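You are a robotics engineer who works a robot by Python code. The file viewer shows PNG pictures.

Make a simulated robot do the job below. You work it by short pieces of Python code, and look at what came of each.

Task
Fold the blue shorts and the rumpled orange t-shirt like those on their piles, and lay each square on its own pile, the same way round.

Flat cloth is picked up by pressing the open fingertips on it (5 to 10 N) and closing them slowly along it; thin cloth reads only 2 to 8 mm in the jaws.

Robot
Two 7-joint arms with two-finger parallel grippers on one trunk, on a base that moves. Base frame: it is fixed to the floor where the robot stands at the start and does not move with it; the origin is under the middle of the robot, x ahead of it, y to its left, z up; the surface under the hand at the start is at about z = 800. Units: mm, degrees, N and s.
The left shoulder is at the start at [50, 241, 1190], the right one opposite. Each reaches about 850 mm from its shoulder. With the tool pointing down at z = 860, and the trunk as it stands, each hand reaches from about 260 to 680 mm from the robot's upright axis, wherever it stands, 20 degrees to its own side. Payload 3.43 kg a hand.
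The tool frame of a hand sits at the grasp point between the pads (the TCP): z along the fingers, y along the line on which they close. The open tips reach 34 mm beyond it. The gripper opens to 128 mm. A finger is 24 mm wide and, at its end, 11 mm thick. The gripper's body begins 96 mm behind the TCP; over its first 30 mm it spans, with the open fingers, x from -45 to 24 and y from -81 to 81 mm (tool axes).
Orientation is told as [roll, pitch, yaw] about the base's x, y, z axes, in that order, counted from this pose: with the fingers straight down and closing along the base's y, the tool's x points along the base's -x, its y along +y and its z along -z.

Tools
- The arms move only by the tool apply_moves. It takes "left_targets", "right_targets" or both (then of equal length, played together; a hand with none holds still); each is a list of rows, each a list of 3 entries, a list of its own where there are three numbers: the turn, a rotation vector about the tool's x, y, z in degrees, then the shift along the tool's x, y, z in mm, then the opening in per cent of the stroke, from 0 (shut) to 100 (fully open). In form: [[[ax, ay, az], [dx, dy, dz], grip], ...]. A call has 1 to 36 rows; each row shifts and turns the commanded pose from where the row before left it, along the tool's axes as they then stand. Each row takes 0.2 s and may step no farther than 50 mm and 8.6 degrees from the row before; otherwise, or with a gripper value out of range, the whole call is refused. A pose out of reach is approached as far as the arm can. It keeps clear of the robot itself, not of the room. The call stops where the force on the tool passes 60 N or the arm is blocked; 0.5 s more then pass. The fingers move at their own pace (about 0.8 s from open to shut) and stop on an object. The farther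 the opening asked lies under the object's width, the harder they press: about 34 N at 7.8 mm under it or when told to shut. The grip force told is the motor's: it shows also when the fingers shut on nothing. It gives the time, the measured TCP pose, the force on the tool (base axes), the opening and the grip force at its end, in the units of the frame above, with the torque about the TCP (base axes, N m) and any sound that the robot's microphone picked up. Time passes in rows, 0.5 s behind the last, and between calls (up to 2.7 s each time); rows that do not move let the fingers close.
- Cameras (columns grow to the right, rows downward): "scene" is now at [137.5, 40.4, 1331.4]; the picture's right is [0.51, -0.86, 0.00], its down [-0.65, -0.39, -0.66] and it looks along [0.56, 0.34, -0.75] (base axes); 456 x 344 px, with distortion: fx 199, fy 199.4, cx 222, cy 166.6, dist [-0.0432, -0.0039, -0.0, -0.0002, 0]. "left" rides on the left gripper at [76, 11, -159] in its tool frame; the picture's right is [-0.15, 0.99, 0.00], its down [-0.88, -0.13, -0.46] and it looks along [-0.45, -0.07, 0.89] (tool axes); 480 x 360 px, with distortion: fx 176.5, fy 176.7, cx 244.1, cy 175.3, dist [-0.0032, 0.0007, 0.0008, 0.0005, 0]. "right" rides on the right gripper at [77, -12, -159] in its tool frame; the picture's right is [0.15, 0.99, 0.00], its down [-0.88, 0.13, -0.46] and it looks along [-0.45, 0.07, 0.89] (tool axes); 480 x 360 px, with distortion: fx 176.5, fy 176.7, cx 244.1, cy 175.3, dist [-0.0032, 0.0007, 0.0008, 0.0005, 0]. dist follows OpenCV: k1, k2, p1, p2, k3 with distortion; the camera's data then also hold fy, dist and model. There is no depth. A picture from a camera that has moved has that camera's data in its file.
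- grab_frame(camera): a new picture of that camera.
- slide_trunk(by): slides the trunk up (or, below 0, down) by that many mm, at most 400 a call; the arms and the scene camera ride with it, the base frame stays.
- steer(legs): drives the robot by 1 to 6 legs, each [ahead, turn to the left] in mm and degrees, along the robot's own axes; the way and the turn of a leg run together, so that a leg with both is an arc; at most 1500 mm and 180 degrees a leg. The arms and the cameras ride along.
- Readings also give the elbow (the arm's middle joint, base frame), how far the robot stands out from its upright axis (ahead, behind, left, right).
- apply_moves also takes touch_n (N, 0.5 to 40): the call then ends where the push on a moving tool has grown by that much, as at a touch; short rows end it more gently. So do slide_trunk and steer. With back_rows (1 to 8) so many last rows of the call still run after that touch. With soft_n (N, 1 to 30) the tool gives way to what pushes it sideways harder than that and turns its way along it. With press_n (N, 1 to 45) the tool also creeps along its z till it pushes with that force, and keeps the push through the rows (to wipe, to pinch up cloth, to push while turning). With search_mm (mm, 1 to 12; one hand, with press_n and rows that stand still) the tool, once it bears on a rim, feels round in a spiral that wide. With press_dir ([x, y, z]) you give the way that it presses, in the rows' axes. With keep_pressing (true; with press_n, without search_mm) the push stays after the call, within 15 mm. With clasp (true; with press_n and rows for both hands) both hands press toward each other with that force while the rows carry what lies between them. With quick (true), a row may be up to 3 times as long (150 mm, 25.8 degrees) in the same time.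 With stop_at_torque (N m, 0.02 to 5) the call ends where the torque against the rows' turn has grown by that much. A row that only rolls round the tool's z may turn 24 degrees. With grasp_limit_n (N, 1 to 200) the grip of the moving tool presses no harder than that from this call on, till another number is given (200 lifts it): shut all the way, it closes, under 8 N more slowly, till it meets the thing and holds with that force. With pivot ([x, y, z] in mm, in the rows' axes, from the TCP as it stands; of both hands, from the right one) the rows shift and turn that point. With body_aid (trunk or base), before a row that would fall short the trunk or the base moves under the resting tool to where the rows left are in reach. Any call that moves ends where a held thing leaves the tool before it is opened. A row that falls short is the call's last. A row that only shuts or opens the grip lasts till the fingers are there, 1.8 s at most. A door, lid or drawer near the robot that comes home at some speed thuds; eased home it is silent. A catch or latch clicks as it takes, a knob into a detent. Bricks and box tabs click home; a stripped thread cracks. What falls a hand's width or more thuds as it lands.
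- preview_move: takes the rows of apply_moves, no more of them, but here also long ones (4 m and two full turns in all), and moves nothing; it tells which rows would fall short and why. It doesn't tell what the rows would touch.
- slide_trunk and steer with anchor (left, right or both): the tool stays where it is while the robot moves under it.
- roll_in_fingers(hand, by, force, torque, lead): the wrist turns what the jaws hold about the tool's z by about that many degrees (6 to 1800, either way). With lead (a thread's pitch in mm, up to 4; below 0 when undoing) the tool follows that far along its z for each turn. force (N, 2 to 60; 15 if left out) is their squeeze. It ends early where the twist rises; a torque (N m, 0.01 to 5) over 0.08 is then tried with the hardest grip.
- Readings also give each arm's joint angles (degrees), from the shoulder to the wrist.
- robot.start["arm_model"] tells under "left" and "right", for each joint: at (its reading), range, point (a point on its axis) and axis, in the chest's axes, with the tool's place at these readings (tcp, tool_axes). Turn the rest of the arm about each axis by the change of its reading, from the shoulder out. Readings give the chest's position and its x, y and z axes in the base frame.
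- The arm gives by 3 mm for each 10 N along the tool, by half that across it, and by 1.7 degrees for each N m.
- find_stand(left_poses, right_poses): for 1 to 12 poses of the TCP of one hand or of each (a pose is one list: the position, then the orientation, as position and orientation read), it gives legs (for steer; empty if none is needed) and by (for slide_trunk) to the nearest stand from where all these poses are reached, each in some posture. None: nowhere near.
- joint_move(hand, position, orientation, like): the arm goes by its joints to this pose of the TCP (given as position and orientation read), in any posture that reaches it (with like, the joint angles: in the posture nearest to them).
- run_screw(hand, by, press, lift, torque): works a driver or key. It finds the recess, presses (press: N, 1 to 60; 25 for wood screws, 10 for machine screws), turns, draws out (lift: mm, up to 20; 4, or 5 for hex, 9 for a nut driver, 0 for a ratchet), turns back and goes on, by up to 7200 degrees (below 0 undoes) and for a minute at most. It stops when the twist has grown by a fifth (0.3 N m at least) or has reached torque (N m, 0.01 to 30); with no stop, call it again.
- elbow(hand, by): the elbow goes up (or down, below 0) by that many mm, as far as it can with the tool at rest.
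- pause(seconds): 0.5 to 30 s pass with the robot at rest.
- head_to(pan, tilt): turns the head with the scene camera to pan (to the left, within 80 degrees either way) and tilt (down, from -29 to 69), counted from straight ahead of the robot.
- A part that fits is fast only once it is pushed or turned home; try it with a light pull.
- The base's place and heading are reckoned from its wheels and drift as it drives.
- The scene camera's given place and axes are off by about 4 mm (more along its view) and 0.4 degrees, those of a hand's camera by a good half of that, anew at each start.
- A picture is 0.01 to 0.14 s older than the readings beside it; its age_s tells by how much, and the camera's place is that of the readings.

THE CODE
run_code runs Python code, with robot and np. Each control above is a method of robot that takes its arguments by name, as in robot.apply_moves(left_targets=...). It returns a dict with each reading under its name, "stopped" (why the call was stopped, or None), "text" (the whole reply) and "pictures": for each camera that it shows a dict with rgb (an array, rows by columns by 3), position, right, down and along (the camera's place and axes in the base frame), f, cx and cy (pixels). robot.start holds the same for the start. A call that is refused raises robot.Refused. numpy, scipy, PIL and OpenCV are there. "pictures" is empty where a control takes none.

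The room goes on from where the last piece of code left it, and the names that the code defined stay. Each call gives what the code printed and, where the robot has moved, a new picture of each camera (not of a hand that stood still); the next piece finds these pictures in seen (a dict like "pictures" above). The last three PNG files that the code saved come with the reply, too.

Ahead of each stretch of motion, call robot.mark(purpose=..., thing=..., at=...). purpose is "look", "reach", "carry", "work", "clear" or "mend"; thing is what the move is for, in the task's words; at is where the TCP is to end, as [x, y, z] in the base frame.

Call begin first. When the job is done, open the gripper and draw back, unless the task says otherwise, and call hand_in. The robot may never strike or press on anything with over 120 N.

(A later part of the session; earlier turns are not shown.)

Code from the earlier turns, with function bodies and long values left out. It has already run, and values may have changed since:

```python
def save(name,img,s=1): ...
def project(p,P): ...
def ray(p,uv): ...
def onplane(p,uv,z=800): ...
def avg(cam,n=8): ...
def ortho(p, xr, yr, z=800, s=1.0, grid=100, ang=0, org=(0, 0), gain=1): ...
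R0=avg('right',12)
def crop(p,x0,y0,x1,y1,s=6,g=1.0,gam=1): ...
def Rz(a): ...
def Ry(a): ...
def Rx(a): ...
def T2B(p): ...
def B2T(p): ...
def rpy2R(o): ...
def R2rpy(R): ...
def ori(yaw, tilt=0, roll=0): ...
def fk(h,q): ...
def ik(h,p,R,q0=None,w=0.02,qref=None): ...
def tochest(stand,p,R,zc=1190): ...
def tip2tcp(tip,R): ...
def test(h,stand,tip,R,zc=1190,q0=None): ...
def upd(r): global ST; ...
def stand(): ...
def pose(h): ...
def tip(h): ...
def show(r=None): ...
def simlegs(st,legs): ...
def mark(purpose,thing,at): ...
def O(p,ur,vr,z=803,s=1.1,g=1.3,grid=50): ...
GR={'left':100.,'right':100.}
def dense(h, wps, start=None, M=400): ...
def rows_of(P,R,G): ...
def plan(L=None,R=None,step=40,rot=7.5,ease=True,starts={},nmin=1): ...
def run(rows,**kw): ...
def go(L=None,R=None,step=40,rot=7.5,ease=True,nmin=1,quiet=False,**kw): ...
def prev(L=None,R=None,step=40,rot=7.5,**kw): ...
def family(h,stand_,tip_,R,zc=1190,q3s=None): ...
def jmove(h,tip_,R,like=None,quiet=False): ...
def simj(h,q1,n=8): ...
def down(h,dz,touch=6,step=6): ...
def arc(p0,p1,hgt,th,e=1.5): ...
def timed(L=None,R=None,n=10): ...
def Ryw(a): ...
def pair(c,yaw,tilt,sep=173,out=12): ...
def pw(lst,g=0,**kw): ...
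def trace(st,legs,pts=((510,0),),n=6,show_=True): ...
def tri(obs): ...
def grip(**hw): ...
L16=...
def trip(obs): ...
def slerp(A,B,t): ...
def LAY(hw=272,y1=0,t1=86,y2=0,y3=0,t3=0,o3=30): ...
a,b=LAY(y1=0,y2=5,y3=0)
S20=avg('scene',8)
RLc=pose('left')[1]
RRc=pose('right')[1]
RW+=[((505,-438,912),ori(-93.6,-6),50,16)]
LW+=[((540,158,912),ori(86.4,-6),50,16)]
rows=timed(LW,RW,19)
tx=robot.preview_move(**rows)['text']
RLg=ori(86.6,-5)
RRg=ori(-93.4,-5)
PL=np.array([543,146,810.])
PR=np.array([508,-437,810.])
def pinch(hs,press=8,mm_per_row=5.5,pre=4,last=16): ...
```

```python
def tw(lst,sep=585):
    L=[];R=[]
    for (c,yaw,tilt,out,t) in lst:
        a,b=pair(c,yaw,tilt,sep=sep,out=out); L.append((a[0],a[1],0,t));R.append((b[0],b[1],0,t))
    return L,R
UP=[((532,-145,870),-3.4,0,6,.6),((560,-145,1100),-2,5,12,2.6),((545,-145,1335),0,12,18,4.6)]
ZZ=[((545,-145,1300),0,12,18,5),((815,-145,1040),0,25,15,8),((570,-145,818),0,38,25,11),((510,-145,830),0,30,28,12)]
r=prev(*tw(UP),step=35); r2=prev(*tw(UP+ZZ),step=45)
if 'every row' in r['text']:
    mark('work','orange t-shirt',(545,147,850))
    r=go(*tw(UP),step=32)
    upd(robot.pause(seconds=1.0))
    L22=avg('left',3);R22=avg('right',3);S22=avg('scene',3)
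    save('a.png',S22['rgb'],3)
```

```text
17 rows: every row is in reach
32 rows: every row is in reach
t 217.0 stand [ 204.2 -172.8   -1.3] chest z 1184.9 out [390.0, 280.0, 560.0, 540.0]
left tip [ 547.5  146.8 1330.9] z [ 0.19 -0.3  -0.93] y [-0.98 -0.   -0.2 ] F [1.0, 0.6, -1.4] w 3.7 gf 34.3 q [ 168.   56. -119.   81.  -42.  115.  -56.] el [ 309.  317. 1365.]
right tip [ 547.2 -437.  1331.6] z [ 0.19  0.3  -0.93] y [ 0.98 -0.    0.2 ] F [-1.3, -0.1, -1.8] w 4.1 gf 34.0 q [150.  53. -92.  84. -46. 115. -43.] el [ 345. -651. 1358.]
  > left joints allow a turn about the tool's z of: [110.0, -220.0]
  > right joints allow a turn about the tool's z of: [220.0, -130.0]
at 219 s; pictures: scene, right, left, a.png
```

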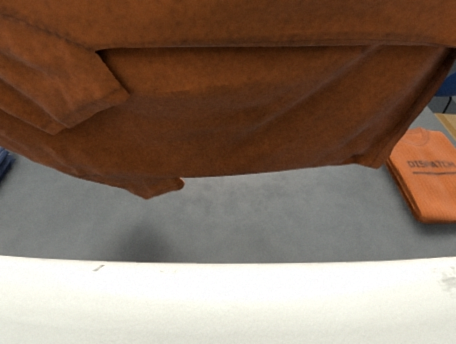

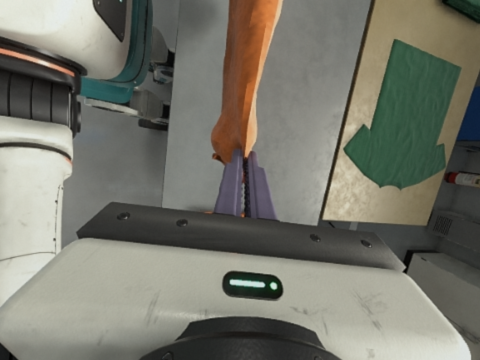

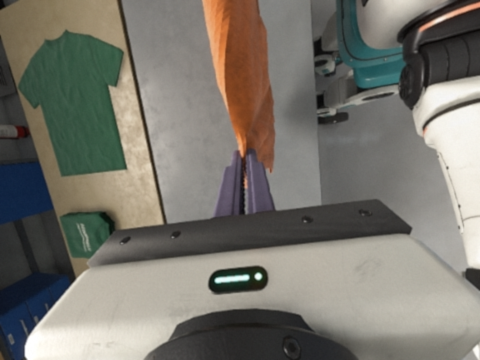

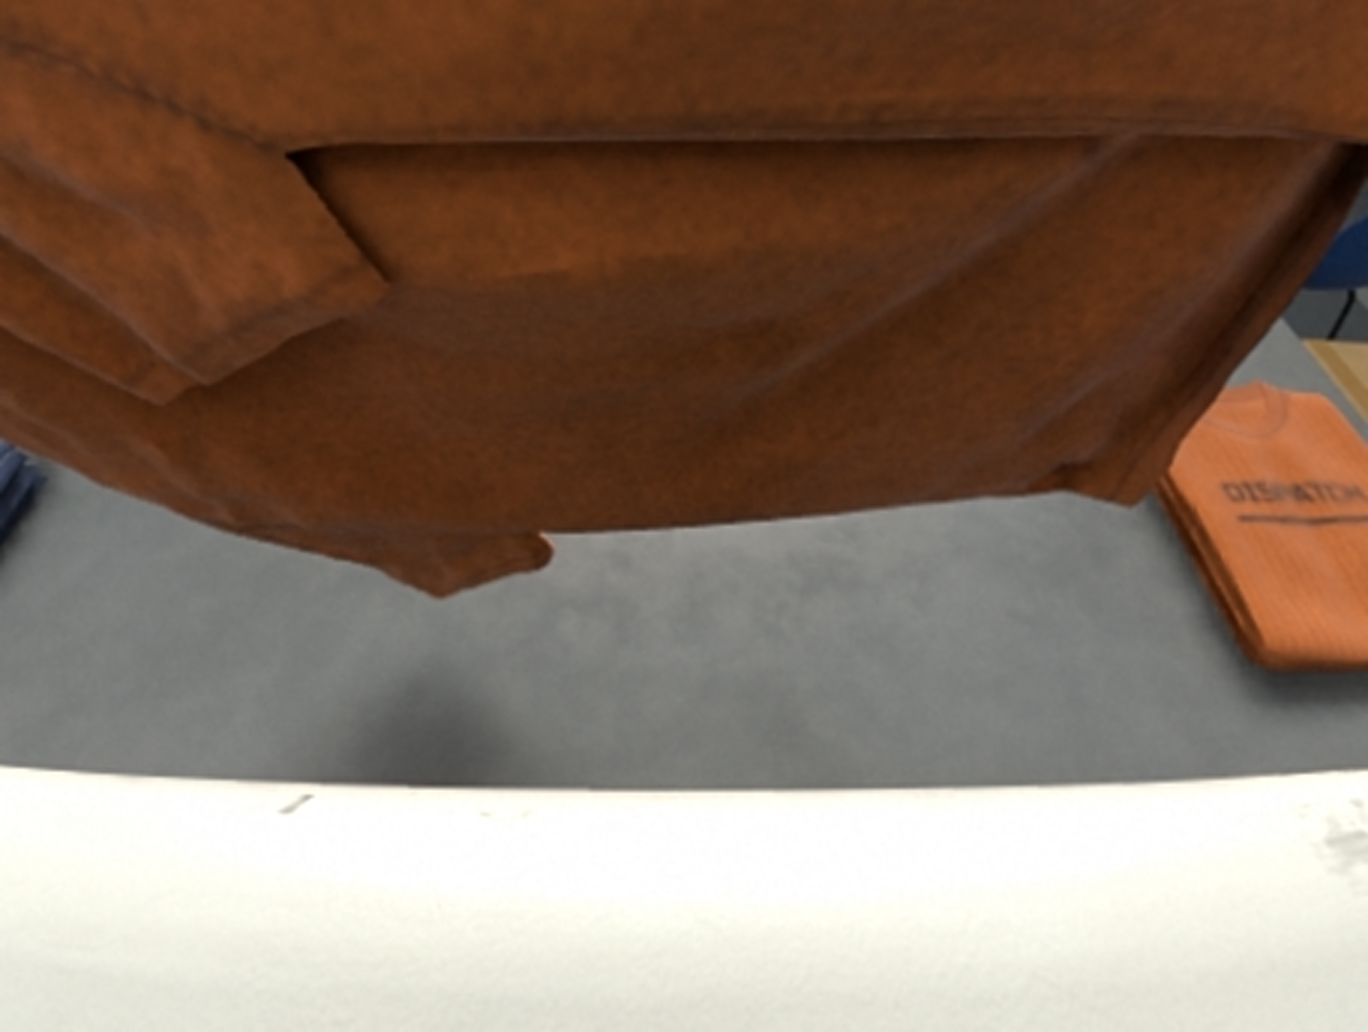

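```python
def onu(p,uv,u):
    c=B2T(p['position']); d=B2T(ray(p,uv)); return (c+d*((u-c[0])/d[:,0])[:,None]).round()
pts={'far sleeve tip':(147,199),'far armpit':(182,178),'far seam mid':(270,172),'far seam by hem':(355,164),'far hem corner':(377,168),'near armpit':(97,51),'near seam mid':(250,45),'near seam right':(440,46),'near cuff tip':(53,134),'near cuff low':(129,95)}
for k,v in pts.items(): print(k,onu(S22,[v],550)[0],onu(S22,[v],535)[0])
print(B2T(S22['position']))
save('a.png',np.hstack([crop(avg('left',4),170,0,320,200,4,1.3),crop(avg('right',4),170,0,320,200,4,1.5)]))
```

```text
far sleeve tip [550.   3. 877.] [535.  -9. 909.]
far armpit [550. -97. 973.] [ 535. -103.  998.]
far seam mid [ 550. -272.  990.] [ 535. -265. 1014.]
far seam by hem [ 550. -431. 1013.] [ 535. -412. 1035.]
far hem corner [ 550. -486.  998.] [ 535. -463. 1021.]
near armpit [ 550.  -52. 1222.] [ 535.  -61. 1229.]
near seam mid [ 550. -206. 1224.] [ 535. -203. 1231.]
near seam right [ 550. -408. 1231.] [ 535. -391. 1238.]
near cuff tip [ 550.   75. 1106.] [ 535.   57. 1122.]
near cuff low [ 550.  -66. 1169.] [ 535.  -73. 1180.]
[ 343.82408528 -173.80577775 1317.        ]
at 219 s; pictures: a.png
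```

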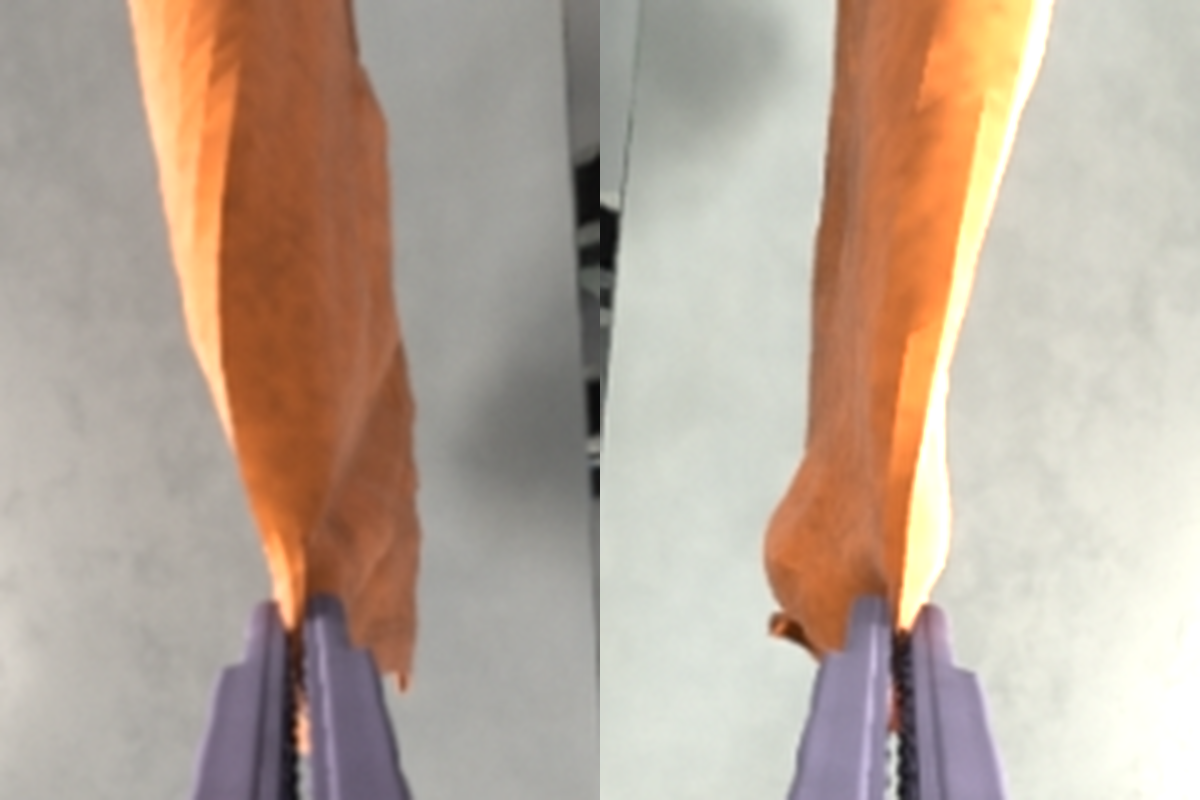

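```python
ZA=[((548,-145,1290),0,14,18,.5),((590,-145,1238),0,17,17,1.3),((808,-145,1051),0,28,15,4.5)]
r=prev(*tw(ZA,586),step=24)
if 'every row' in r['text']:
    r=go(*tw(ZA,586),step=24)
    S23=avg('scene',5)
    save('a.png',S23['rgb'],3)
    save('b.png',O(S23,(430,930),(-600,300),s=1.5,z=804,g=1.5))
```

```text
18 rows: every row is in reach
t 222.7 stand [ 204.2 -172.8   -1.3] chest z 1185.1 out [620.0, 280.0, 570.0, 550.0]
left tip [ 808.1  145.9 1051.1] z [ 0.45 -0.26 -0.85] y [-0.88  0.01 -0.47] F [0.2, -3.1, -0.9] w 3.7 gf 33.9 q [ 123.   61. -118.   89.  -72.   60.  -69.] el [ 407.  329. 1267.]
right tip [ 808.  -437.5 1051.4] z [ 0.46  0.26 -0.85] y [ 0.88 -0.    0.47] F [-0.6, -0.8, -1.0] w 4.1 gf 33.3 q [ 114.   54. -106.   90.  -78.   62.  -60.] el [ 425. -657. 1260.]
  > left joints allow a turn about the tool's z of: [100.0, -250.0]
  > right joints allow a turn about the tool's z of: [240.0, -110.0]
at 224 s; pictures: scene, right, left, a.png, b.png
```

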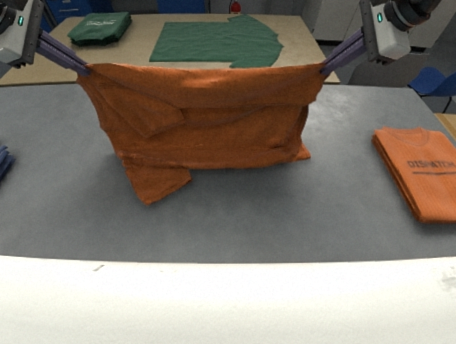

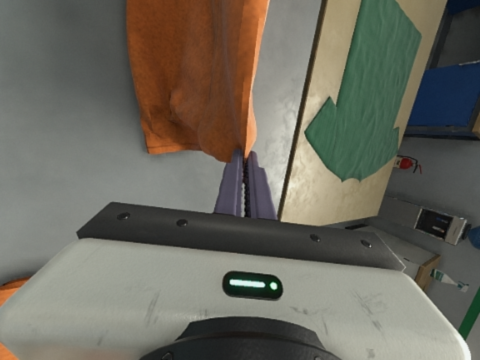

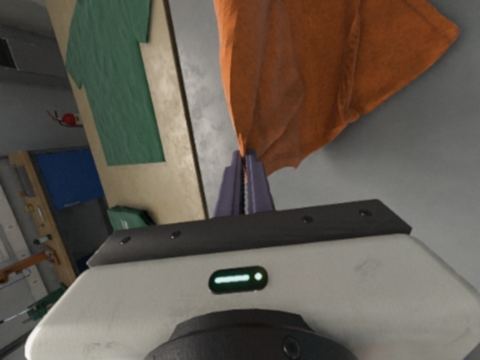

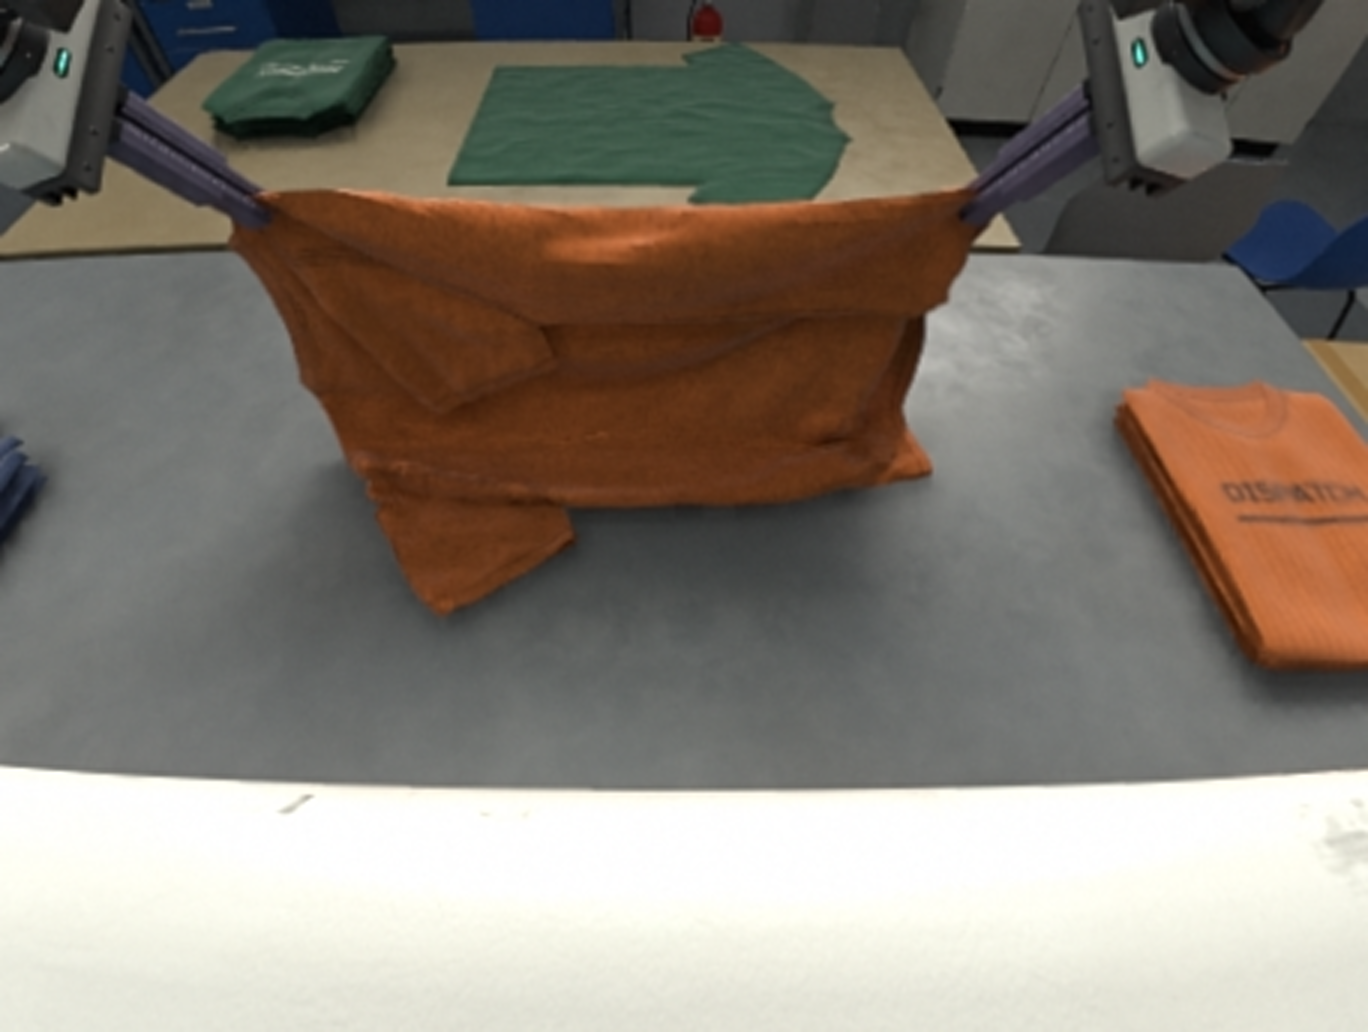

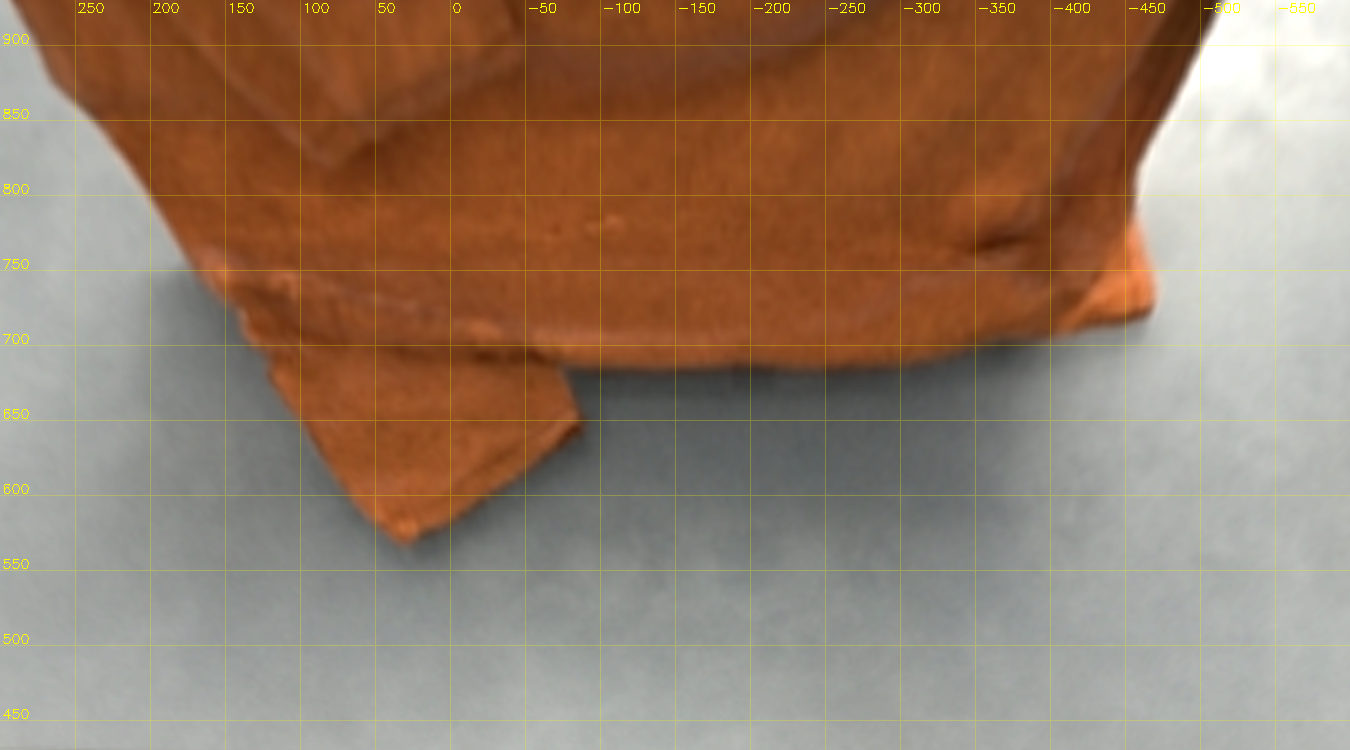

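```python
ZB=[((776,-145,1046),0,29,16,.5),((660,-145,932),0,35,21,2.5),((542,-145,818),0,38,26,4.5)]
r=prev(*tw(ZB,586),step=22)
if 'every row' in r['text']:
    r=go(*tw(ZB,586),step=22)
    S24=avg('scene',8)
    save('a.png',crop(S24,70,120,350,250,5,1.3))
    save('b.png',O(S24,(430,930),(-600,300),s=1.5,z=808,g=1.3))
```

```text
18 rows: every row is in reach
t 228.1 stand [ 204.2 -172.8   -1.3] chest z 1184.6 out [360.0, 280.0, 600.0, 620.0]
left tip [542.1 147.6 818.5] z [ 0.56 -0.44 -0.71] y [-0.79 -0.   -0.62] F [1.5, 0.0, 1.1] w 3.7 gf 34.2 q [  85.  111. -128.  130.  -90.   14.  -96.] el [ 167.  366. 1181.]
right tip [ 541.7 -438.6  818.6] z [ 0.55  0.44 -0.71] y [0.79 0.   0.61] F [0.2, -0.1, -1.2] w 4.1 gf 34.1 q [  88.  100. -133.  135. -138.   15.  -45.] el [ 199. -720. 1172.]
  > left joints allow a turn about the tool's z of: [80.0, -270.0]
  > right joints allow a turn about the tool's z of: [230.0, -150.0]
at 230 s; pictures: scene, right, left, a.png, b.png
```

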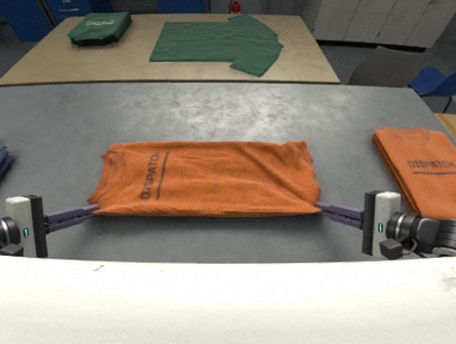

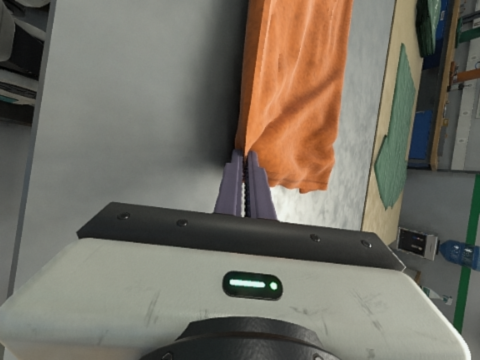

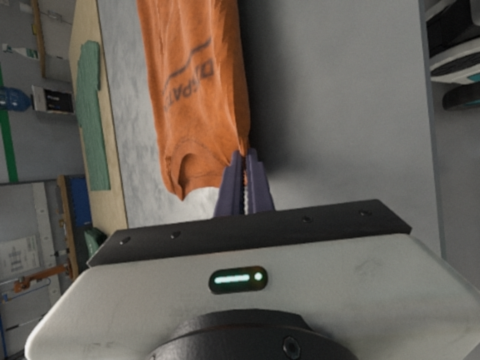

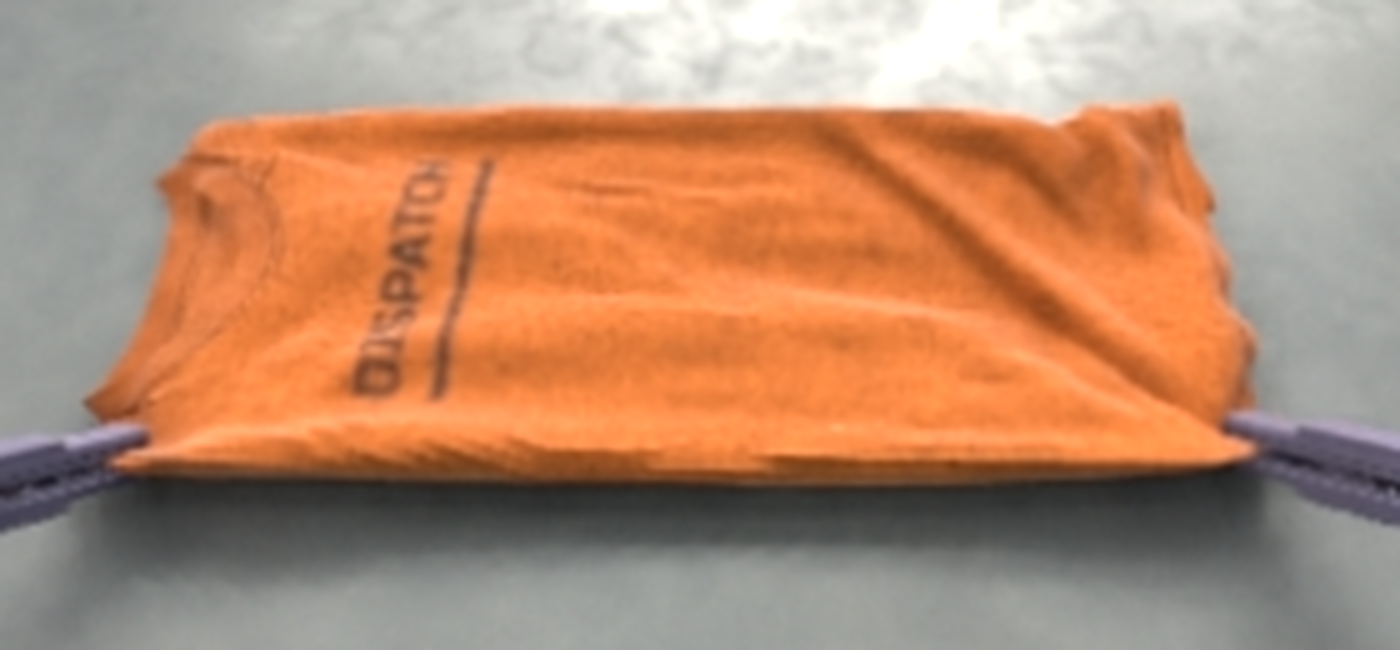

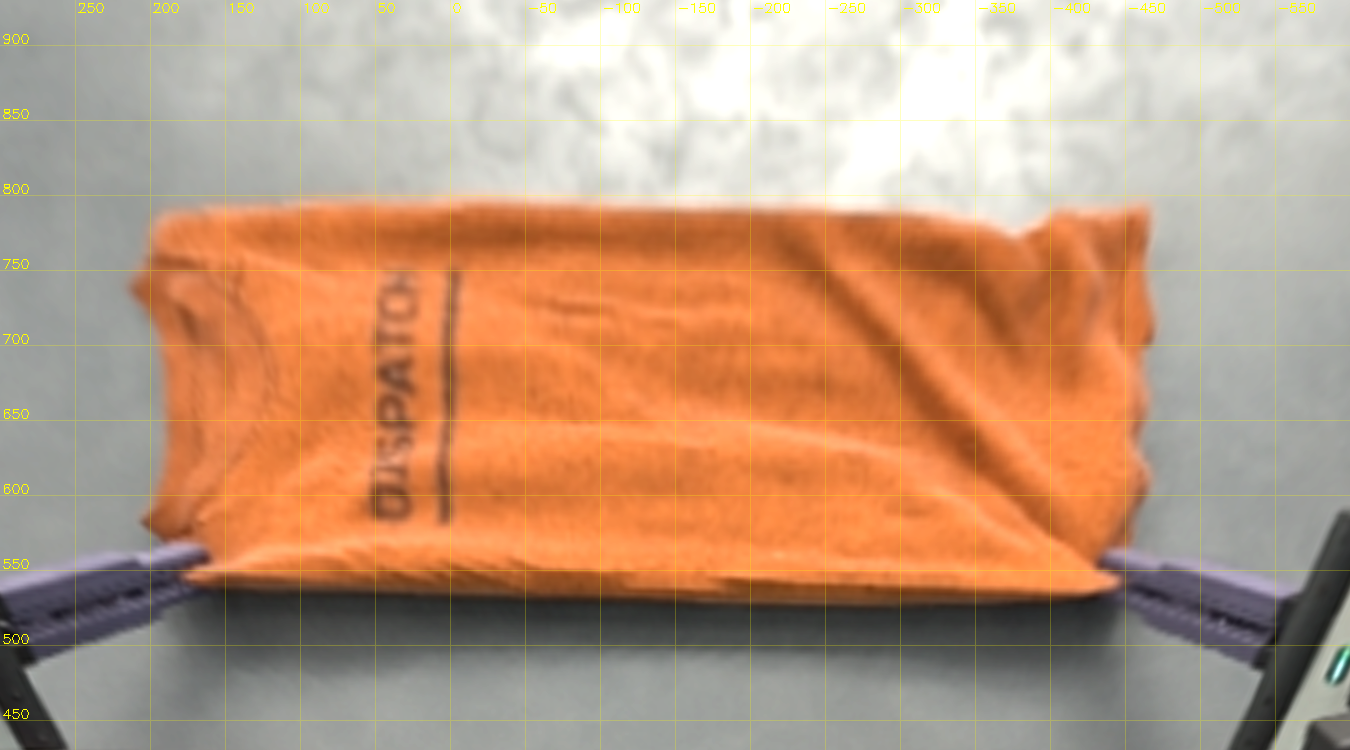

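```python
L_=[];R_=[]
for c,tl,out,sep,g,t in(((540,-145,822),38,26,586,20,1),((538,-145,824),38,26,586,26,2),((520,-145,824),36,27,600,26,3.3),((502,-145,828),33,28,630,28,4.6),((500,-145,870),22,24,650,40,7),((530,-145,930),8,15,620,60,10)):
    a,b=pair(c,0,tl,sep=sep,out=out);L_.append((a[0],a[1],g,t));R_.append((b[0],b[1],g,t))
rows=timed(L_,R_,13)
tx=robot.preview_move(**rows)['text'];print(tx)
if 'every row' in tx:
    mark('clear','orange t-shirt',(530,165,960))
    r=run(rows);show(r)
    S25=avg('scene',10);L25=avg('left',5);R25=avg('right',5)
    save('a.png',O(S25,(430,930),(-600,300),s=1.5,z=808,g=1.3))
    save('b.png',np.hstack([O(L25,(450,850),(-80,260),s=2,z=808,g=1.3),O(R25,(450,850),(-540,-200),s=2,z=808,g=1.3)]))
    mark('look','orange t-shirt pile',(530,165,960))
    r=upd(robot.head_to(pan=-28,tilt=50))
    S26=avg('scene',20)
    save('c.png',O(S26,(430,900),(-1080,-620),s=2.2,z=830,g=1.1))
```

```text
every row is in reach
t 232.7 stand [ 204.2 -172.8   -1.3] chest z 1188.2 out [380.0, 280.0, 610.0, 610.0]
left tip [529.7 165.1 930.8] z [ 0.13 -0.26 -0.96] y [-0.99  0.   -0.14] F [0.4, -0.2, -1.6] w 59.8 gf 0.0 q [ 82. 100. -82. 131. -80.  74. -60.] el [ 231.  379. 1196.]
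right tip [ 528.9 -455.   930.8] z [ 0.14  0.26 -0.96] y [ 0.99 -0.01  0.14] F [-0.3, -1.2, -0.6] w 60.2 gf 0.0 q [ 73.  89. -72. 135. -85.  74. -46.] el [ 266. -723. 1187.]
  > left joints allow a turn about the tool's z of: [110.0, -230.0]
  > right joints allow a turn about the tool's z of: [210.0, -120.0]
at 234 s; pictures: scene, right, left, a.png, b.png, c.png
```

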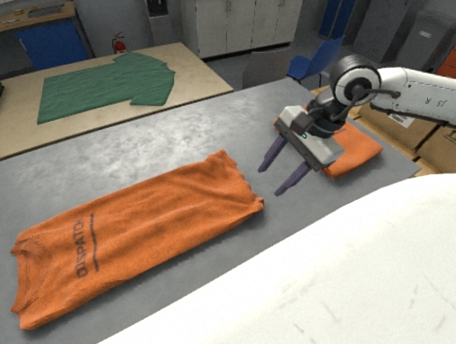

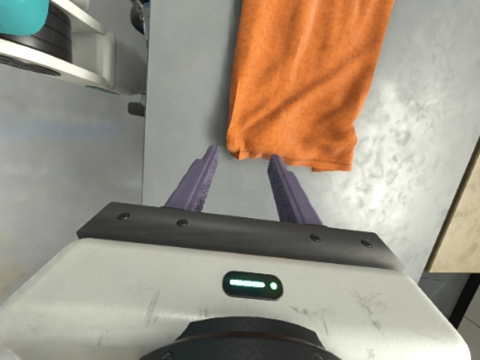

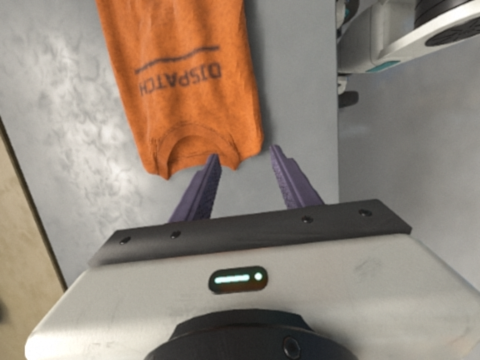

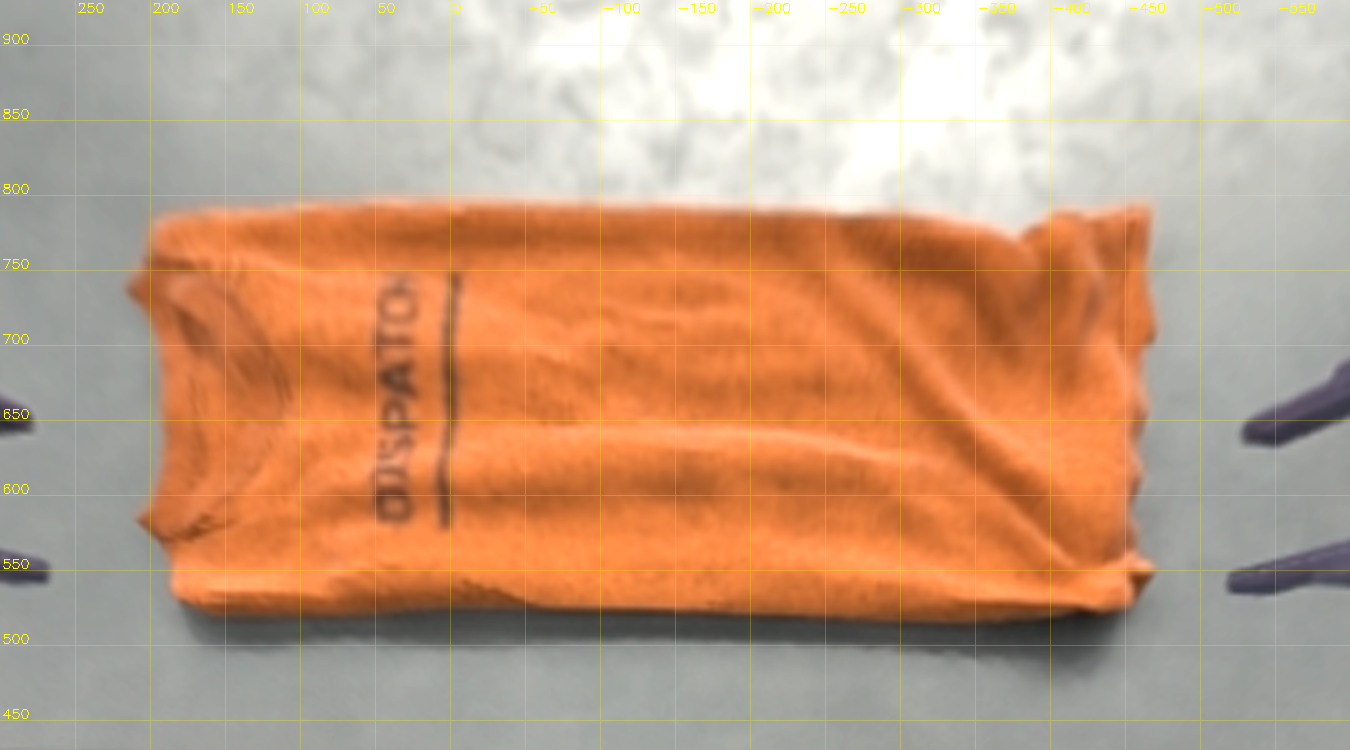

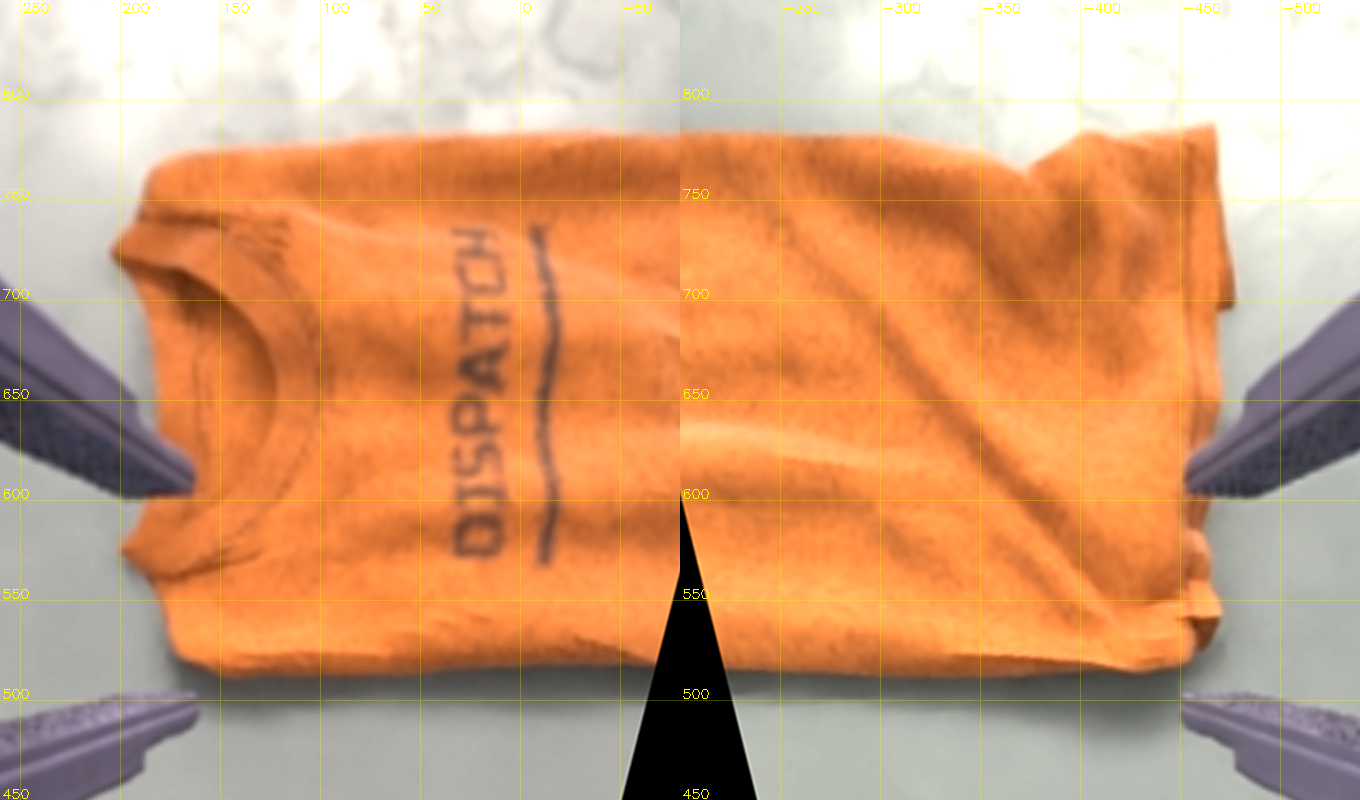

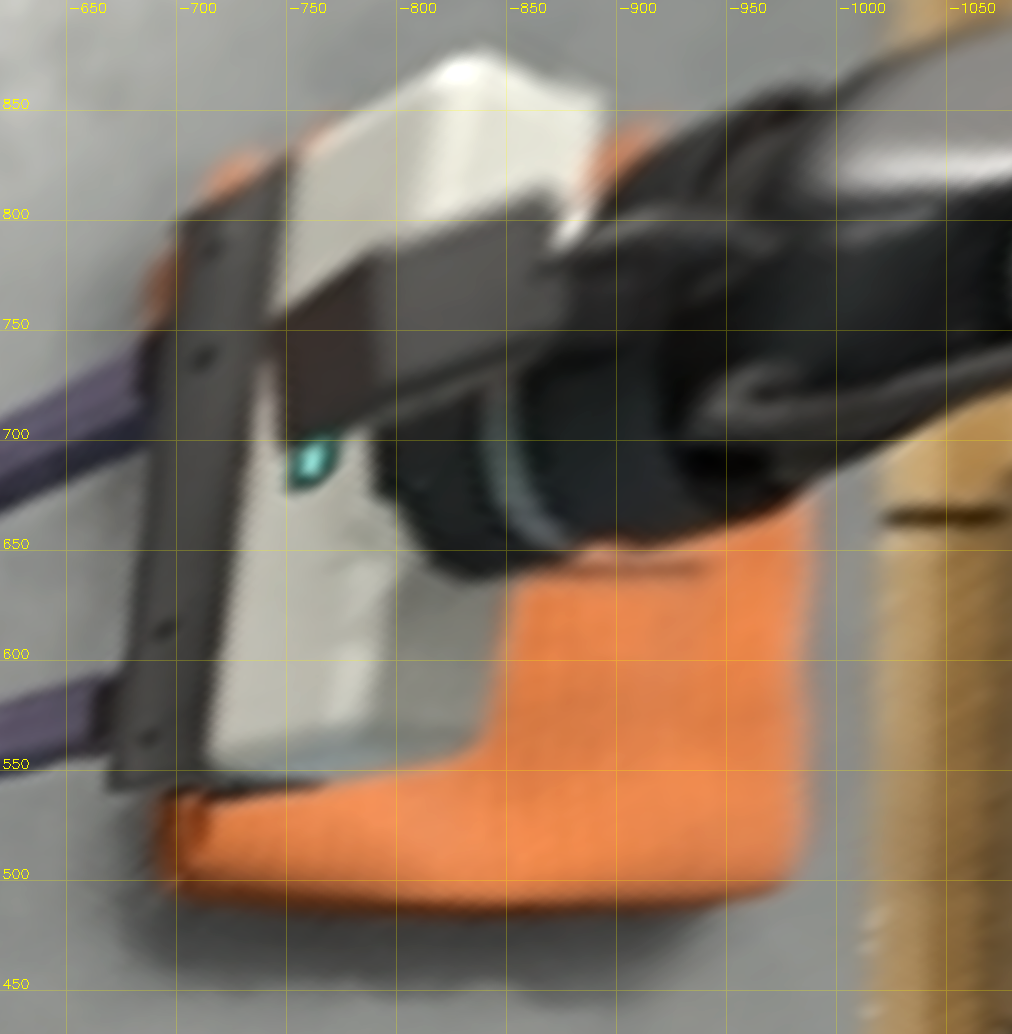

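```python
def onv(p,uv,v):
    c=B2T(p['position']); d=B2T(ray(p,uv)); return (c+d*((v-c[1])/d[:,1])[:,None]).round()
print('pallet corner',B2T(onplane(R0,[(72,86),(52,86)],140)).round(),B2T(onplane(R0,[(72,86)],0)).round(),'leg foot',B2T(onplane(R0,[(127,140)],0)).round())
for v in(-1120,-1200,-1300): print(v,onv(L16,[(304,119.6),(356,117),(418,116),(372,150),(420,152)],v).tolist())
save('a.png',crop(L16,270,90,450,230,6,1.1))
save('b.png',crop(S26,320,60,456,200,7,1.3))
RLg=ori(180,-13);RRg=ori(0,0)
PL=np.array([545,-160,812.]);PR=np.array([752,-160,812.])
LW=[((540,20,935),ori(135,-14),70,1),(PL+[0,10,70],RLg,78,2),(PL+[0,0,8],RLg,78,2.5)]
RW=[((660,-330,935),ori(-42,-6),70,1),(PR+[0,-10,70],RRg,78,2),(PR+[0,0,8],RRg,78,2.5)]
def pair2(c,rot,tilt=0,oL=13,oR=0,sep=207):
    # rot=90: as gripped (left hand near); rot=0: side by side
    M=Rz(rot); c=np.array(c,float)
    return (c+M@[0,sep/2,0],M@Ryw(tilt)@ori(90,-oL)),(c-M@[0,sep/2,0],M@Ryw(tilt)@ori(-90,-oR))
def p2(lst,g=0):
    L=[];R=[]
    for w in lst:
        a,b=pair2(*w[:-1]); L.append((a[0],a[1],g,w[-1]));R.append((b[0],b[1],g,w[-1]))
    return L,R
UP=[((648,-160,880),90,0,13,0,3),((648,-168,1060),72,0,13,4,4.2),((665,-180,1185),45,10,13,8,5.2),((720,-185,1205),0,40,12,12,6.5)]
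a,b=p2(UP)
prev(LW,RW);prev(LW+a,RW+b)
```

```text
pallet corner [[   57. -1048.   140.]
 [   32. -1155.   140.]] [[   30. -1166.     0.]] leg foot [[  418. -1012.     0.]]
-1120 [[758.0, -1120.0, 940.0], [455.0, -1120.0, 949.0], [178.0, -1120.0, 946.0], [342.0, -1120.0, 744.0], [121.0, -1120.0, 747.0]]
-1200 [[777.0, -1200.0, 920.0], [454.0, -1200.0, 929.0], [160.0, -1200.0, 926.0], [334.0, -1200.0, 712.0], [99.0, -1200.0, 715.0]]
-1300 [[800.0, -1300.0, 894.0], [454.0, -1300.0, 904.0], [137.0, -1300.0, 901.0], [324.0, -1300.0, 671.0], [72.0, -1300.0, 674.0]]
16 rows: every row is in reach
33 rows: every row is in reach
at 234 s; pictures: scene, a.png, b.png
```

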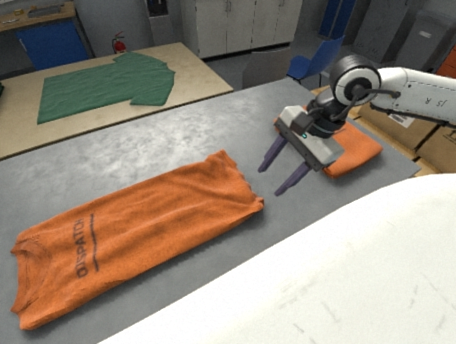

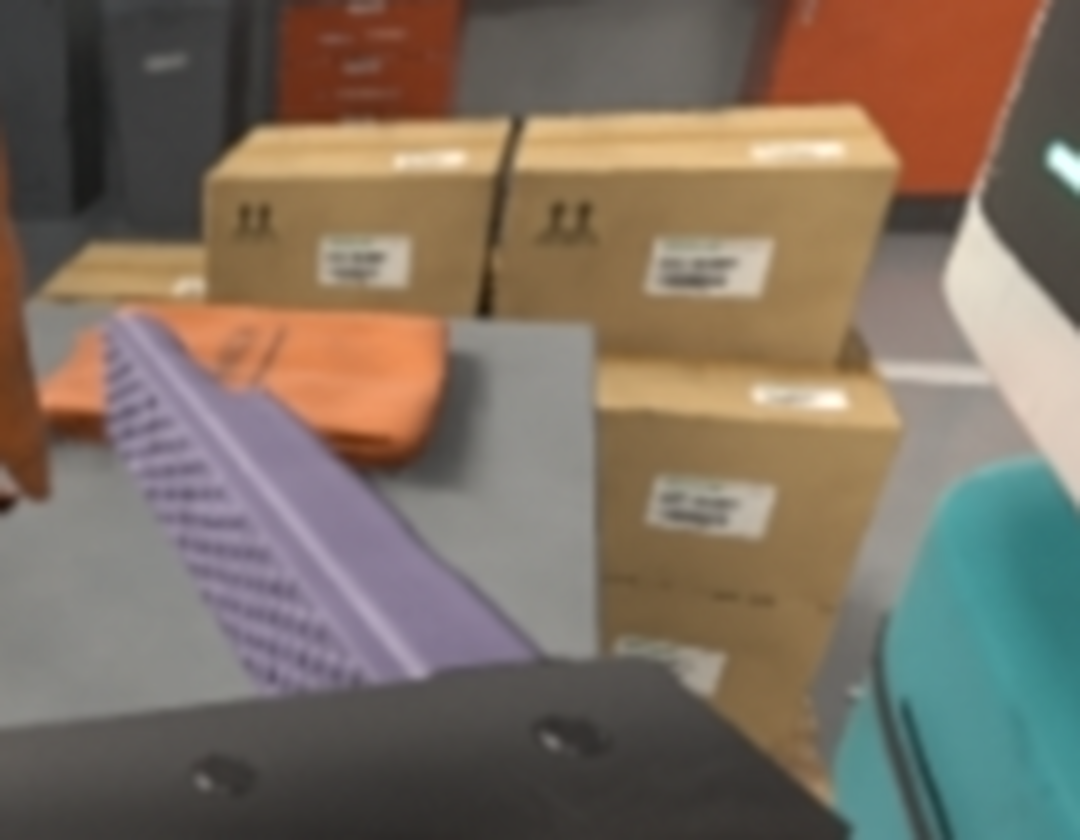

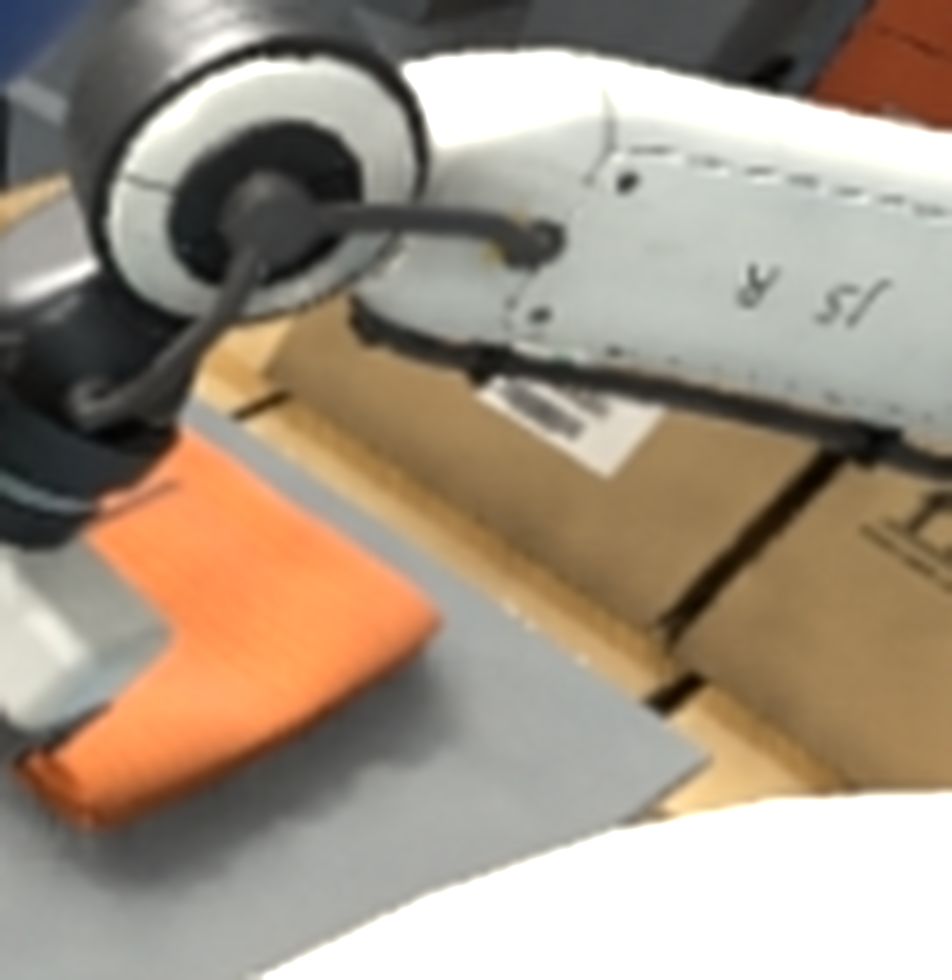

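```python
mark('reach','orange t-shirt',tip2tcp(PL-[0,0,6],RLg))
r=go(LW,RW,step=38)
save('a.png',np.hstack([O(avg(c,3),(490,810),(-300,-20),s=2.2,z=810,g=1.3) for c in('left','right')]))
```

```text
t 237.7 stand [ 204.2 -172.8   -1.3] chest z 1185.0 out [600.0, 280.0, 370.0, 300.0]
left tip [ 545.1 -160.7  819.8] z [ 0.22  0.   -0.98] y [ 0. -1.  0.] F [-1.0, -0.9, -0.2] w 78.9 gf 0.1 q [  74.   16.  -97.  120. -121.   92.  106.] el [ 550.  132. 1101.]
right tip [ 751.1 -160.5  818.1] z [-0.01 -0.   -1.  ] y [ 0.  1. -0.] F [0.2, 0.0, -0.6] w 77.2 gf 0.1 q [  78.   -4.  -87.   48. -101.   85. -129.] el [ 549. -379. 1121.]
  > left joints allow a turn about the tool's z of: [290.0, -80.0]
  > right joints allow a turn about the tool's z of: [310.0, -40.0]
at 238 s; pictures: scene, right, left, a.png
```

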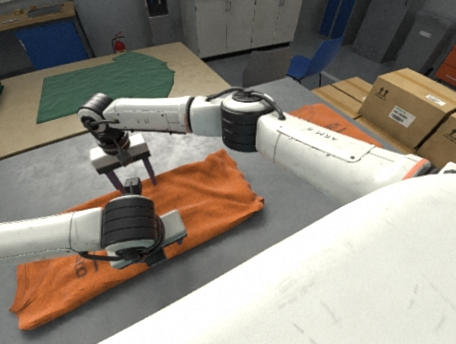

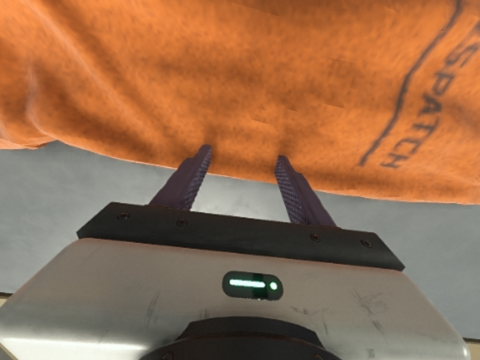

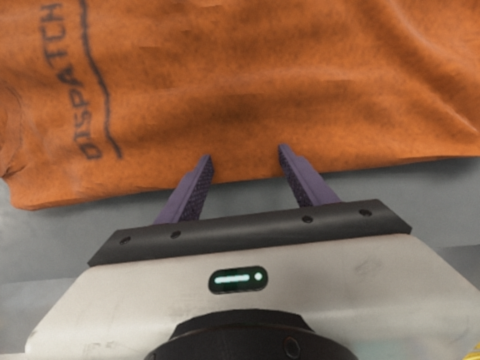

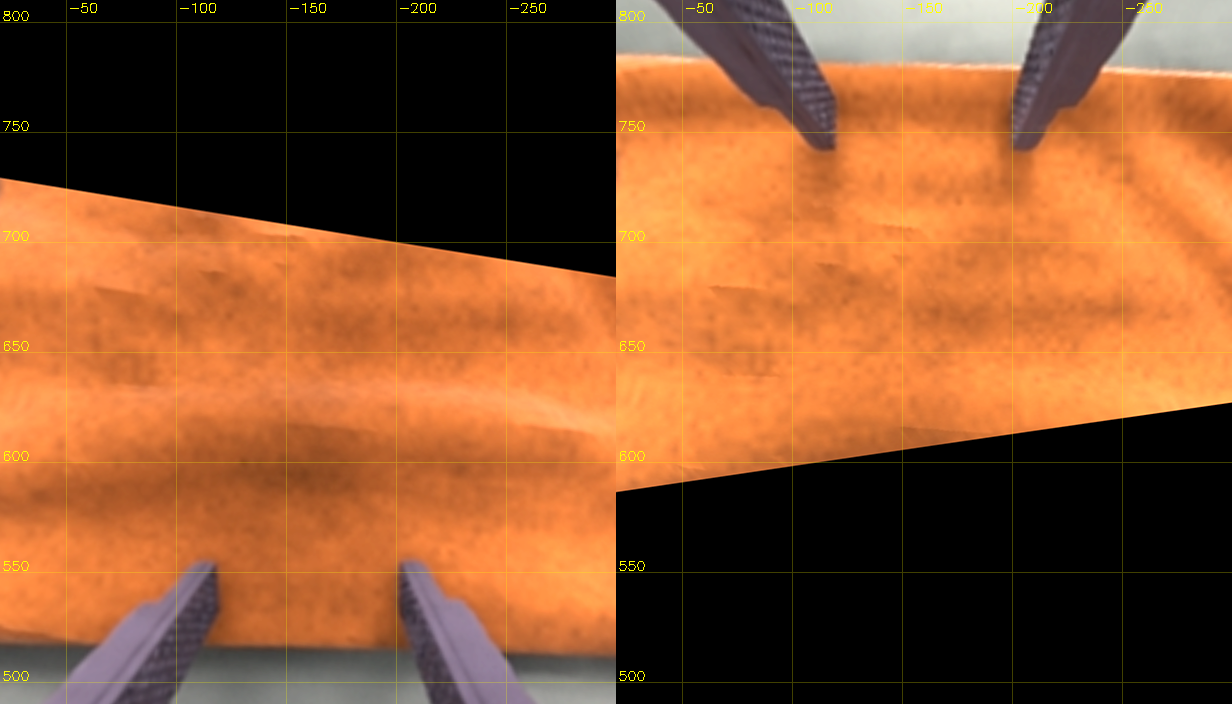

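```python
mark('work','orange t-shirt',tip2tcp(PL-[0,0,6],RLg))
r=pinch(['left','right'],press=9,pre=6)
save('a.png',np.vstack([crop(avg(c,3),0,0,480,230,2.6,1.3) for c in('left','right')]))
```

```text
t 248.7 stand [ 204.2 -172.8   -1.3] chest z 1185.0 out [600.0, 280.0, 370.0, 300.0]
left tip [ 545.4 -161.4  805.1] z [ 0.22 -0.   -0.97] y [ 0. -1.  0.] F [-0.8, -1.8, 9.0] w 7.7 gf 10.2 q [  73.   17.  -98.  119. -123.   90.  106.] el [ 547.  133. 1092.]
right tip [ 756.2 -159.3  803.7] z [-0. -0. -1.] y [-0.01  1.   -0.  ] F [0.2, 0.6, 8.1] w 8.0 gf 9.4 q [  77.   -6.  -88.   43. -102.   83. -132.] el [ 546. -368. 1115.]
  > left joints allow a turn about the tool's z of: [300.0, -90.0]
  > right joints allow a turn about the tool's z of: [310.0, -40.0]
at 249 s; pictures: scene, right, left, a.png
```

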